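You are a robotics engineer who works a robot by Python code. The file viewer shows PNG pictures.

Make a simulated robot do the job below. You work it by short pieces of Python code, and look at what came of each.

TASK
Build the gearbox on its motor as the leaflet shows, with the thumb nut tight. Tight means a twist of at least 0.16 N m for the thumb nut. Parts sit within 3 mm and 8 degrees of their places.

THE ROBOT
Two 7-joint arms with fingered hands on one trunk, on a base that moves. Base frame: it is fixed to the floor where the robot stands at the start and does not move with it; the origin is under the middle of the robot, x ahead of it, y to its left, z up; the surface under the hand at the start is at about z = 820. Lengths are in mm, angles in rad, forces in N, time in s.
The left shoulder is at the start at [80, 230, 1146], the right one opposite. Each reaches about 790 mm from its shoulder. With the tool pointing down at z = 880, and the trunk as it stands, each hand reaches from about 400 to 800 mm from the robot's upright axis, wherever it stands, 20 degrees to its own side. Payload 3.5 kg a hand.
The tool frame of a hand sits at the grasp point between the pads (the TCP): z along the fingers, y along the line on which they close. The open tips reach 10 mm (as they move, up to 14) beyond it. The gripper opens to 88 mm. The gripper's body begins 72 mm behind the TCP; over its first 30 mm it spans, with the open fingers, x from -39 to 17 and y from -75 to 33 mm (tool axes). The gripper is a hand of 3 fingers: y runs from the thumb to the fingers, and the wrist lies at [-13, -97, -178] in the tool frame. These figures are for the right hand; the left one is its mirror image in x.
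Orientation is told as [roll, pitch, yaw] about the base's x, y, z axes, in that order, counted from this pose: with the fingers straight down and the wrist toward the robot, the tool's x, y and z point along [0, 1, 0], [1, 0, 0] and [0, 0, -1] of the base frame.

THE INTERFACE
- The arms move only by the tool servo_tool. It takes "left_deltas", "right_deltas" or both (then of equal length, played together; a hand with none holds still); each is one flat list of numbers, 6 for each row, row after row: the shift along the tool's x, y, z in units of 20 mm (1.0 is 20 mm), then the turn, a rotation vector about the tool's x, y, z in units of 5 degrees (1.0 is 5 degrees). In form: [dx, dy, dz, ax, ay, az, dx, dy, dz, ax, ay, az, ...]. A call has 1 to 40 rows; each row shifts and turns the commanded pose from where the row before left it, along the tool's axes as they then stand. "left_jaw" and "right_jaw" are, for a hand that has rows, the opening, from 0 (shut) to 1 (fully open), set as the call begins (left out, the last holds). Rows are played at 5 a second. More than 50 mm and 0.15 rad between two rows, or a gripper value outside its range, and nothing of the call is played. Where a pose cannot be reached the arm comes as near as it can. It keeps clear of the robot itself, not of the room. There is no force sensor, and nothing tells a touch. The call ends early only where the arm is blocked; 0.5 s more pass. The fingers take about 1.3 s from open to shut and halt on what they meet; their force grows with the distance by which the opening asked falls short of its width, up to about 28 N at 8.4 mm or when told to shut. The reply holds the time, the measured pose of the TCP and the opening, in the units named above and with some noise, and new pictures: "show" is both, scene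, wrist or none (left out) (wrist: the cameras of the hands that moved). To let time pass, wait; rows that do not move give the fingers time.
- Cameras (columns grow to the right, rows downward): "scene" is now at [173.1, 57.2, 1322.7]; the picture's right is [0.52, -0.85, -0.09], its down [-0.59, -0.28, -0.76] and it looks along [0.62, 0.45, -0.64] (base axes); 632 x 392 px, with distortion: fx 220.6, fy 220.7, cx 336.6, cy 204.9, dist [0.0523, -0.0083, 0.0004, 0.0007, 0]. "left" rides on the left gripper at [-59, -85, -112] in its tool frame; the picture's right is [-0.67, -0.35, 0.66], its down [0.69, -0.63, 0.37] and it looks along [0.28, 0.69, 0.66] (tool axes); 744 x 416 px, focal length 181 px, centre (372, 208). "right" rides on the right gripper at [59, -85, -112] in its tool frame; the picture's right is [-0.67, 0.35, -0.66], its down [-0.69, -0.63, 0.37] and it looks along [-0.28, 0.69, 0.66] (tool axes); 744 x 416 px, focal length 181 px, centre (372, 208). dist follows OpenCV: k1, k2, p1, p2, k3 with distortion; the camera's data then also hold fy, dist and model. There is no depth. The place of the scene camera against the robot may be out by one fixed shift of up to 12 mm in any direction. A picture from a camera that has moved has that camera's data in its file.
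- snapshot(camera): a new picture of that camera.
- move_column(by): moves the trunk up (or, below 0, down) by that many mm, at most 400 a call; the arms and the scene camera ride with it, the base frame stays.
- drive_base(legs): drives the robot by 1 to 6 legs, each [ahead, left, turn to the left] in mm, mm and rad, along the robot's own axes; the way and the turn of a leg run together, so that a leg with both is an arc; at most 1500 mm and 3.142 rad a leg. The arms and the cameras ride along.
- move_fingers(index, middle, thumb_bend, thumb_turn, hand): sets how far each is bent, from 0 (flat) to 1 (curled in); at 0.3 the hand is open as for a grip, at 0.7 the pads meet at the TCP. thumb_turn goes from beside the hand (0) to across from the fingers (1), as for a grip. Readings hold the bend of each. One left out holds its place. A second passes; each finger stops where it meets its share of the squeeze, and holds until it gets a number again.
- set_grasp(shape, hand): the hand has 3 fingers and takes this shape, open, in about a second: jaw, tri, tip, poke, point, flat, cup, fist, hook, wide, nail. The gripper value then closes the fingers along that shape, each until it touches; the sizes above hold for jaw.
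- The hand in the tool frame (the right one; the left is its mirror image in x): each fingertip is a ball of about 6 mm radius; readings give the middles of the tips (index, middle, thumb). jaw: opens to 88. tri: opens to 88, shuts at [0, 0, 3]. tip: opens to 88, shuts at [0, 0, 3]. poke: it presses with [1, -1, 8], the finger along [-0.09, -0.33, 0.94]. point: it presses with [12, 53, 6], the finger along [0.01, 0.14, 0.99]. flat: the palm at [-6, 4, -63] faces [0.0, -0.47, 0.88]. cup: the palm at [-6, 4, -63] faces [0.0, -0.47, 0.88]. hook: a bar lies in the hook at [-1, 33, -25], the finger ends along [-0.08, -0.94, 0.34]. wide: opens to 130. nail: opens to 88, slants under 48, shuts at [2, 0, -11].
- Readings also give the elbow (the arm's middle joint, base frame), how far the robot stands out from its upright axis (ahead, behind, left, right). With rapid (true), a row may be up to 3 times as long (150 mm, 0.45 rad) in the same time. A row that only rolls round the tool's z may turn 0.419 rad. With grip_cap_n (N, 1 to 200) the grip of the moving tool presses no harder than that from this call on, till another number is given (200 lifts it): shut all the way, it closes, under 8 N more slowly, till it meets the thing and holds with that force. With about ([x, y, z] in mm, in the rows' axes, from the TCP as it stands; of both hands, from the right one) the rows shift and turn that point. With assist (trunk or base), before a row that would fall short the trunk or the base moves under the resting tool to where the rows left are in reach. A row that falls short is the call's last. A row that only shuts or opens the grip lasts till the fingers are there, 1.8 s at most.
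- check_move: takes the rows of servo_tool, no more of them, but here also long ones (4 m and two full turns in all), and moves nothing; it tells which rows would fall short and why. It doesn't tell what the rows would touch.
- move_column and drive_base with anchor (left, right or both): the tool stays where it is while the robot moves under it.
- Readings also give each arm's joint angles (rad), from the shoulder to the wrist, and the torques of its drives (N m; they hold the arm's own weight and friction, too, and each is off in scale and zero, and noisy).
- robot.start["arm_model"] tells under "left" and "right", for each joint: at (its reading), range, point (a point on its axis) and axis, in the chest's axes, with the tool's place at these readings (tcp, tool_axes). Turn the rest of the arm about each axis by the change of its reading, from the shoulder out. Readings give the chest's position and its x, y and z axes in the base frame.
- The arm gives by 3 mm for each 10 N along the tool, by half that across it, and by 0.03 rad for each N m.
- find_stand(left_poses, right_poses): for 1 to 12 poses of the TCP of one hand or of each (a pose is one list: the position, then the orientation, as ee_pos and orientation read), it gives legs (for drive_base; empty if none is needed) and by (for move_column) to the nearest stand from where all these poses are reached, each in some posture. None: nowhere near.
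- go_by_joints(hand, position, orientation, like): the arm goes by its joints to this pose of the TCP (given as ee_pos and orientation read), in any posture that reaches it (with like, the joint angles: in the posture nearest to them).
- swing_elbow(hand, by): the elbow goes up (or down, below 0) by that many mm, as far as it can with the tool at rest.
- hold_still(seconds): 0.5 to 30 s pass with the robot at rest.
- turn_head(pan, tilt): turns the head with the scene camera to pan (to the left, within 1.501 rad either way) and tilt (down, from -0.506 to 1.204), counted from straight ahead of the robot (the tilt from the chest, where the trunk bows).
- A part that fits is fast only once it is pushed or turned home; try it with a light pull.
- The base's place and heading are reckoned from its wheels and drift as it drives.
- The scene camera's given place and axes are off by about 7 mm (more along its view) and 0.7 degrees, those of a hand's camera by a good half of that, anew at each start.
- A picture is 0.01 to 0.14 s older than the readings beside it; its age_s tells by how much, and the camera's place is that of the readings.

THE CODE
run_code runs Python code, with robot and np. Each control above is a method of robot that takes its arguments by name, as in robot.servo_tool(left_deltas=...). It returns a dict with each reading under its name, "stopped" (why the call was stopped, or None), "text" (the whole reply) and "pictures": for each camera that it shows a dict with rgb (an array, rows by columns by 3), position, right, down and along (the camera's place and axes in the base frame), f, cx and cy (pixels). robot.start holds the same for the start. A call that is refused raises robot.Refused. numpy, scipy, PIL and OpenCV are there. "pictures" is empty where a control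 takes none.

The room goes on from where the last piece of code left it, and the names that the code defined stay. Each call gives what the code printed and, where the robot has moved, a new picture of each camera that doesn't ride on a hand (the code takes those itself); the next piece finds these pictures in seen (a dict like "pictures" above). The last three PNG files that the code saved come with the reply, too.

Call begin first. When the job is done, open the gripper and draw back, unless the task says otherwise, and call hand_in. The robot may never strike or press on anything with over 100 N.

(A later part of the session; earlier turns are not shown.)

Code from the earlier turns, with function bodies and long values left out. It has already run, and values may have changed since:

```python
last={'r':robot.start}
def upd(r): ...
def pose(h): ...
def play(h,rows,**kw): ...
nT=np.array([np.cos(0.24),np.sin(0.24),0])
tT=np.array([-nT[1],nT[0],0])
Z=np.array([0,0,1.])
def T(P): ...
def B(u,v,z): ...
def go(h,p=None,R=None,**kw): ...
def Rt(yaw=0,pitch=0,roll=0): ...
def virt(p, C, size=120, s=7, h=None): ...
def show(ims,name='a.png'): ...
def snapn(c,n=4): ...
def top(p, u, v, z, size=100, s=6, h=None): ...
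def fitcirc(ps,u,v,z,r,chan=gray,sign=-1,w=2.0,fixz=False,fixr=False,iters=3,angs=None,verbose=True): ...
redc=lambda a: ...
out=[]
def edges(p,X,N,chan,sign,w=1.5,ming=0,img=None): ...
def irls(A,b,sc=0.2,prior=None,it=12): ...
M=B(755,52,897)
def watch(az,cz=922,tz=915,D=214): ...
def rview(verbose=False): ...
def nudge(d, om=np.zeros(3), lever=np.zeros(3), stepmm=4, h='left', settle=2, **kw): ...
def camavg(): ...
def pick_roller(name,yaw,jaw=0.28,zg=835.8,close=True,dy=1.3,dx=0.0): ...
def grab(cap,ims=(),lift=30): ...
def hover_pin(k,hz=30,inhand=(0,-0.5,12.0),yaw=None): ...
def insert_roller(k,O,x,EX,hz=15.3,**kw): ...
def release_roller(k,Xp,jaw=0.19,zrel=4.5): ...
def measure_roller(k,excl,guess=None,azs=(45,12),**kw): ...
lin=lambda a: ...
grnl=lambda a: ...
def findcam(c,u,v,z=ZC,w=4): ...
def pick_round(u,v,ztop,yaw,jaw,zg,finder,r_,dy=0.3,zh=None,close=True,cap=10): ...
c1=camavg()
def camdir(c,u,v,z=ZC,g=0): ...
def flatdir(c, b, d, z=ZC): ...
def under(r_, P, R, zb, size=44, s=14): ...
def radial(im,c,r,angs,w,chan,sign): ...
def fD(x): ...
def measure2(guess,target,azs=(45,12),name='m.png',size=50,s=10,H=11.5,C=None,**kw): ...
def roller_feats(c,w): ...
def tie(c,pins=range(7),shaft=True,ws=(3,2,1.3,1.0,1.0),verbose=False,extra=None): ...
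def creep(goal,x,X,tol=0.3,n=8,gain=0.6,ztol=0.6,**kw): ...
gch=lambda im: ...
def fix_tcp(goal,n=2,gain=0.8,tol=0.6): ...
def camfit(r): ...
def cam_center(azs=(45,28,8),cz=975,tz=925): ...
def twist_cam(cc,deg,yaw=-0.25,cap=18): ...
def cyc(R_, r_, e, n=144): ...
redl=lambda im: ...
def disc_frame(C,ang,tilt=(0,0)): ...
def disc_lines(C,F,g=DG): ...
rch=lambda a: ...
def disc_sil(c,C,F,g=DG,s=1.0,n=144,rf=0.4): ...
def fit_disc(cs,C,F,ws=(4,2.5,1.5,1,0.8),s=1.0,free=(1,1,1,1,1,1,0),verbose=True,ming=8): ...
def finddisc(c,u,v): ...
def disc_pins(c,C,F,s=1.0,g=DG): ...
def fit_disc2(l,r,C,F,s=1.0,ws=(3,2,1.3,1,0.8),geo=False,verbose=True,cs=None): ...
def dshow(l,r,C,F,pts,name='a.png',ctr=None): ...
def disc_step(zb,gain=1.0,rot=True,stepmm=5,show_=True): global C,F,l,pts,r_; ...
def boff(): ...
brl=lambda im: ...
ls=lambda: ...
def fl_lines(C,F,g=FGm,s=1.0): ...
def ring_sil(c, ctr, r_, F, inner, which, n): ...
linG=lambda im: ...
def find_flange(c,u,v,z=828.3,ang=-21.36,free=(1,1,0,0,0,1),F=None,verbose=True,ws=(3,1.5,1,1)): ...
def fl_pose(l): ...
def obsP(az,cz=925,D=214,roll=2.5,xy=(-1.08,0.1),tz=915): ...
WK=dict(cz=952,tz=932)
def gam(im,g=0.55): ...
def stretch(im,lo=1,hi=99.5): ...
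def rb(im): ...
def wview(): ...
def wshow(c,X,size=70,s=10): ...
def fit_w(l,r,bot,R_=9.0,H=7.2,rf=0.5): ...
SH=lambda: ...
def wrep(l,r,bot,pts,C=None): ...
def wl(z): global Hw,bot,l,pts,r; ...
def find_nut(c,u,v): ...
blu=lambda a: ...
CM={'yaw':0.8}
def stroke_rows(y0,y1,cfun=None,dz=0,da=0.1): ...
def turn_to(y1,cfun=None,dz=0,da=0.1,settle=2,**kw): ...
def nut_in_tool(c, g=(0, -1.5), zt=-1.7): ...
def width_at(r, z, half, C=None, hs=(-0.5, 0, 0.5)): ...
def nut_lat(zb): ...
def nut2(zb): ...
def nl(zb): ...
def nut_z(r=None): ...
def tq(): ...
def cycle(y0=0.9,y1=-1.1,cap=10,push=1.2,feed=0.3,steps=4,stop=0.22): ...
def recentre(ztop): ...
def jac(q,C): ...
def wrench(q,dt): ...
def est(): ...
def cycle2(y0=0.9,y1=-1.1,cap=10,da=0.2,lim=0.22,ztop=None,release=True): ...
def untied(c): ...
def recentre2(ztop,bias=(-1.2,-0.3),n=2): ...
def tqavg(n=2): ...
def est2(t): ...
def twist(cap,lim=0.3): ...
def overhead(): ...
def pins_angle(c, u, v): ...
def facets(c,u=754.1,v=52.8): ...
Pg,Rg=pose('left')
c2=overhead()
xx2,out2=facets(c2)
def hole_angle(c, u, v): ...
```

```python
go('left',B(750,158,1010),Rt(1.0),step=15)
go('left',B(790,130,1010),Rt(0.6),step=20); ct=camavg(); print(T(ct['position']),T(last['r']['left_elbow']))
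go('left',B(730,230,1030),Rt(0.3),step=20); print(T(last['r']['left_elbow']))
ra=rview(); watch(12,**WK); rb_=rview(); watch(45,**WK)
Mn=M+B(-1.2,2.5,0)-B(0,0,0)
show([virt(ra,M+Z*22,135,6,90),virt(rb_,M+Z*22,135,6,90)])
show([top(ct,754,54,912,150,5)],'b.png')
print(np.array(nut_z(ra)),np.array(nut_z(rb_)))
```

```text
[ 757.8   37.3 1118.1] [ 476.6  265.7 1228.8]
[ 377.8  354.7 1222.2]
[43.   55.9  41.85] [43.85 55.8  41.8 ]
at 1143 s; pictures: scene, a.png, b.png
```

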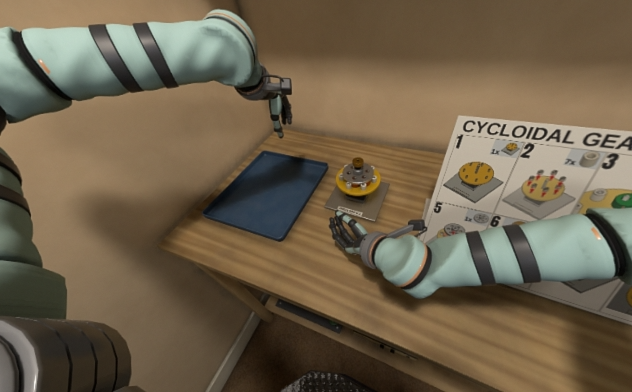

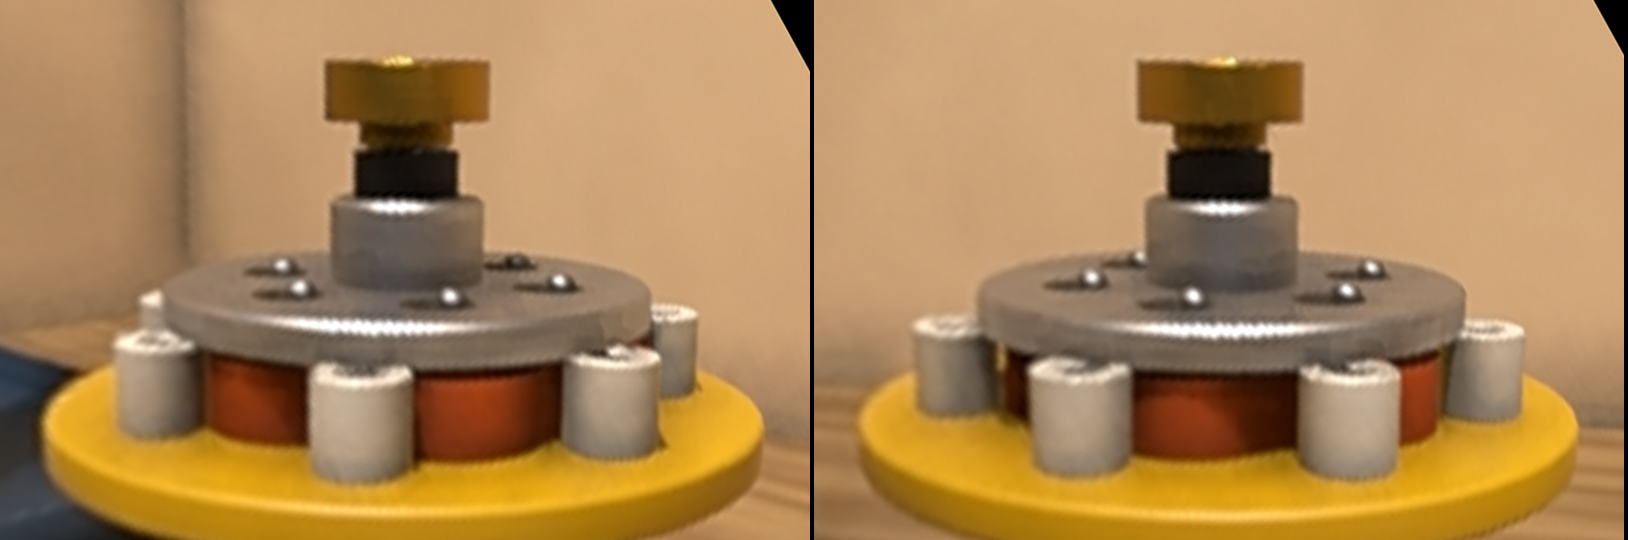

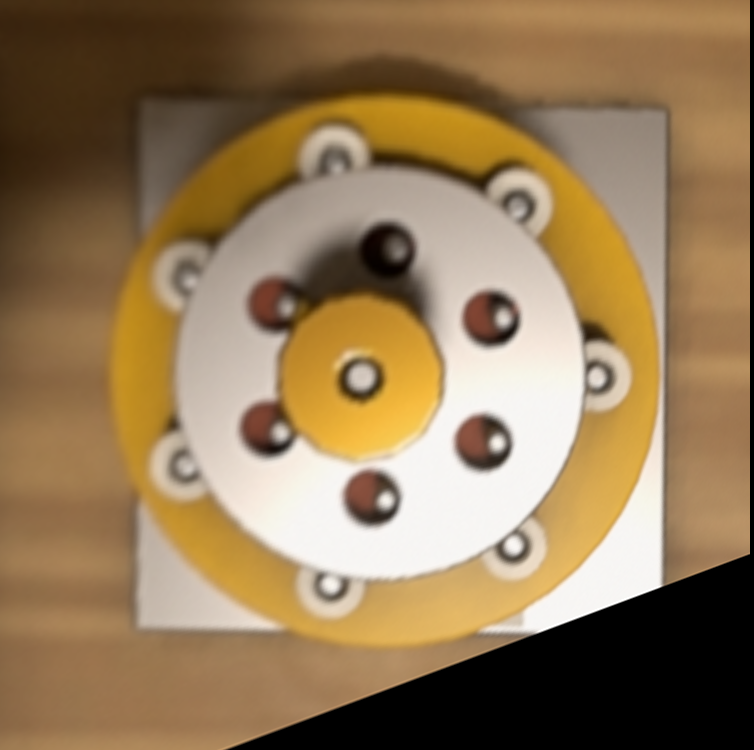

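```python
P,R=pose('right'); go('right',P+Z*90-nT*15,R,step=20)
P,R=pose('right'); go('right',P+Z*20-nT*50,R,step=20)
print(T(pose('right')[0]),T(last['r']['right_elbow']))
go('left',B(690,220,1050),Rt(0.3),step=20)
play('right',[[0]*6]*2,right_jaw=1.0); play('left',[[0]*6]*2,left_jaw=1.0)
upd(robot.hold_still(seconds=2))
print(T(pose('left')[0]),T(last['r']['left_elbow']),last['r']['left_gripper_width'],last['r']['right_gripper_width'])
s_=snapn('scene',4); show([virt(s_,M,420,2,300)])
```

```text
[ 538.9   47.9 1019. ] [ 536.9 -359.  1222.3]
[ 694.4  220.  1049.1] [ 356.3  368.1 1233.9] 81.4 79.7
at 1159 s; pictures: scene, a.png
```

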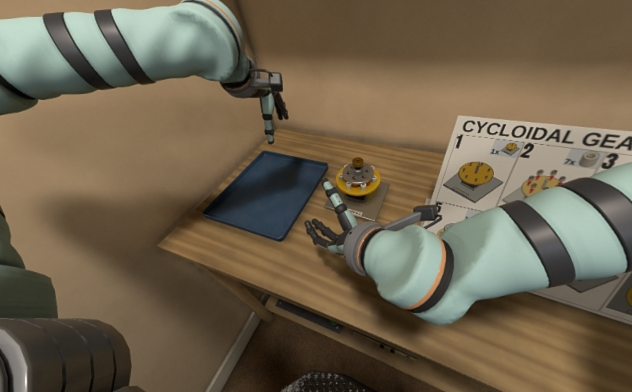

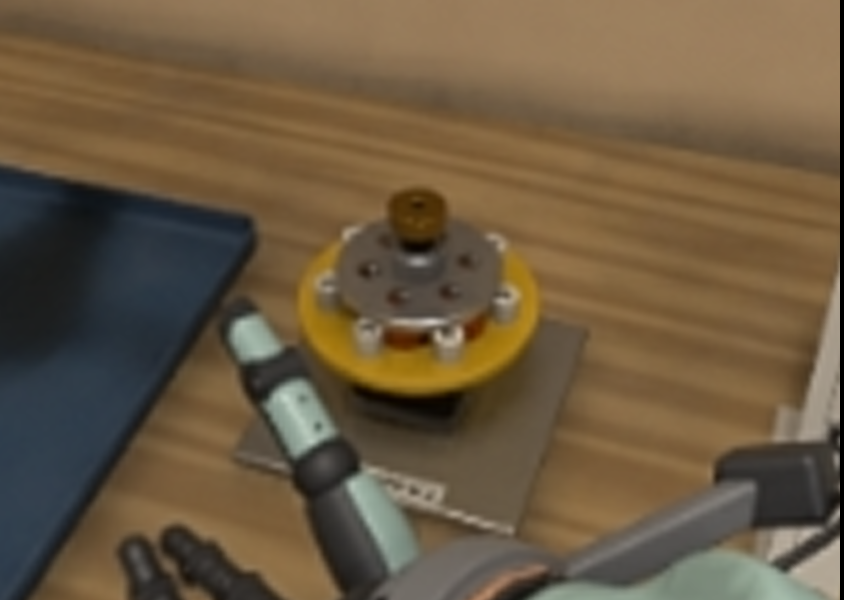

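Request:
hand_in()

```text
Handed in.
```

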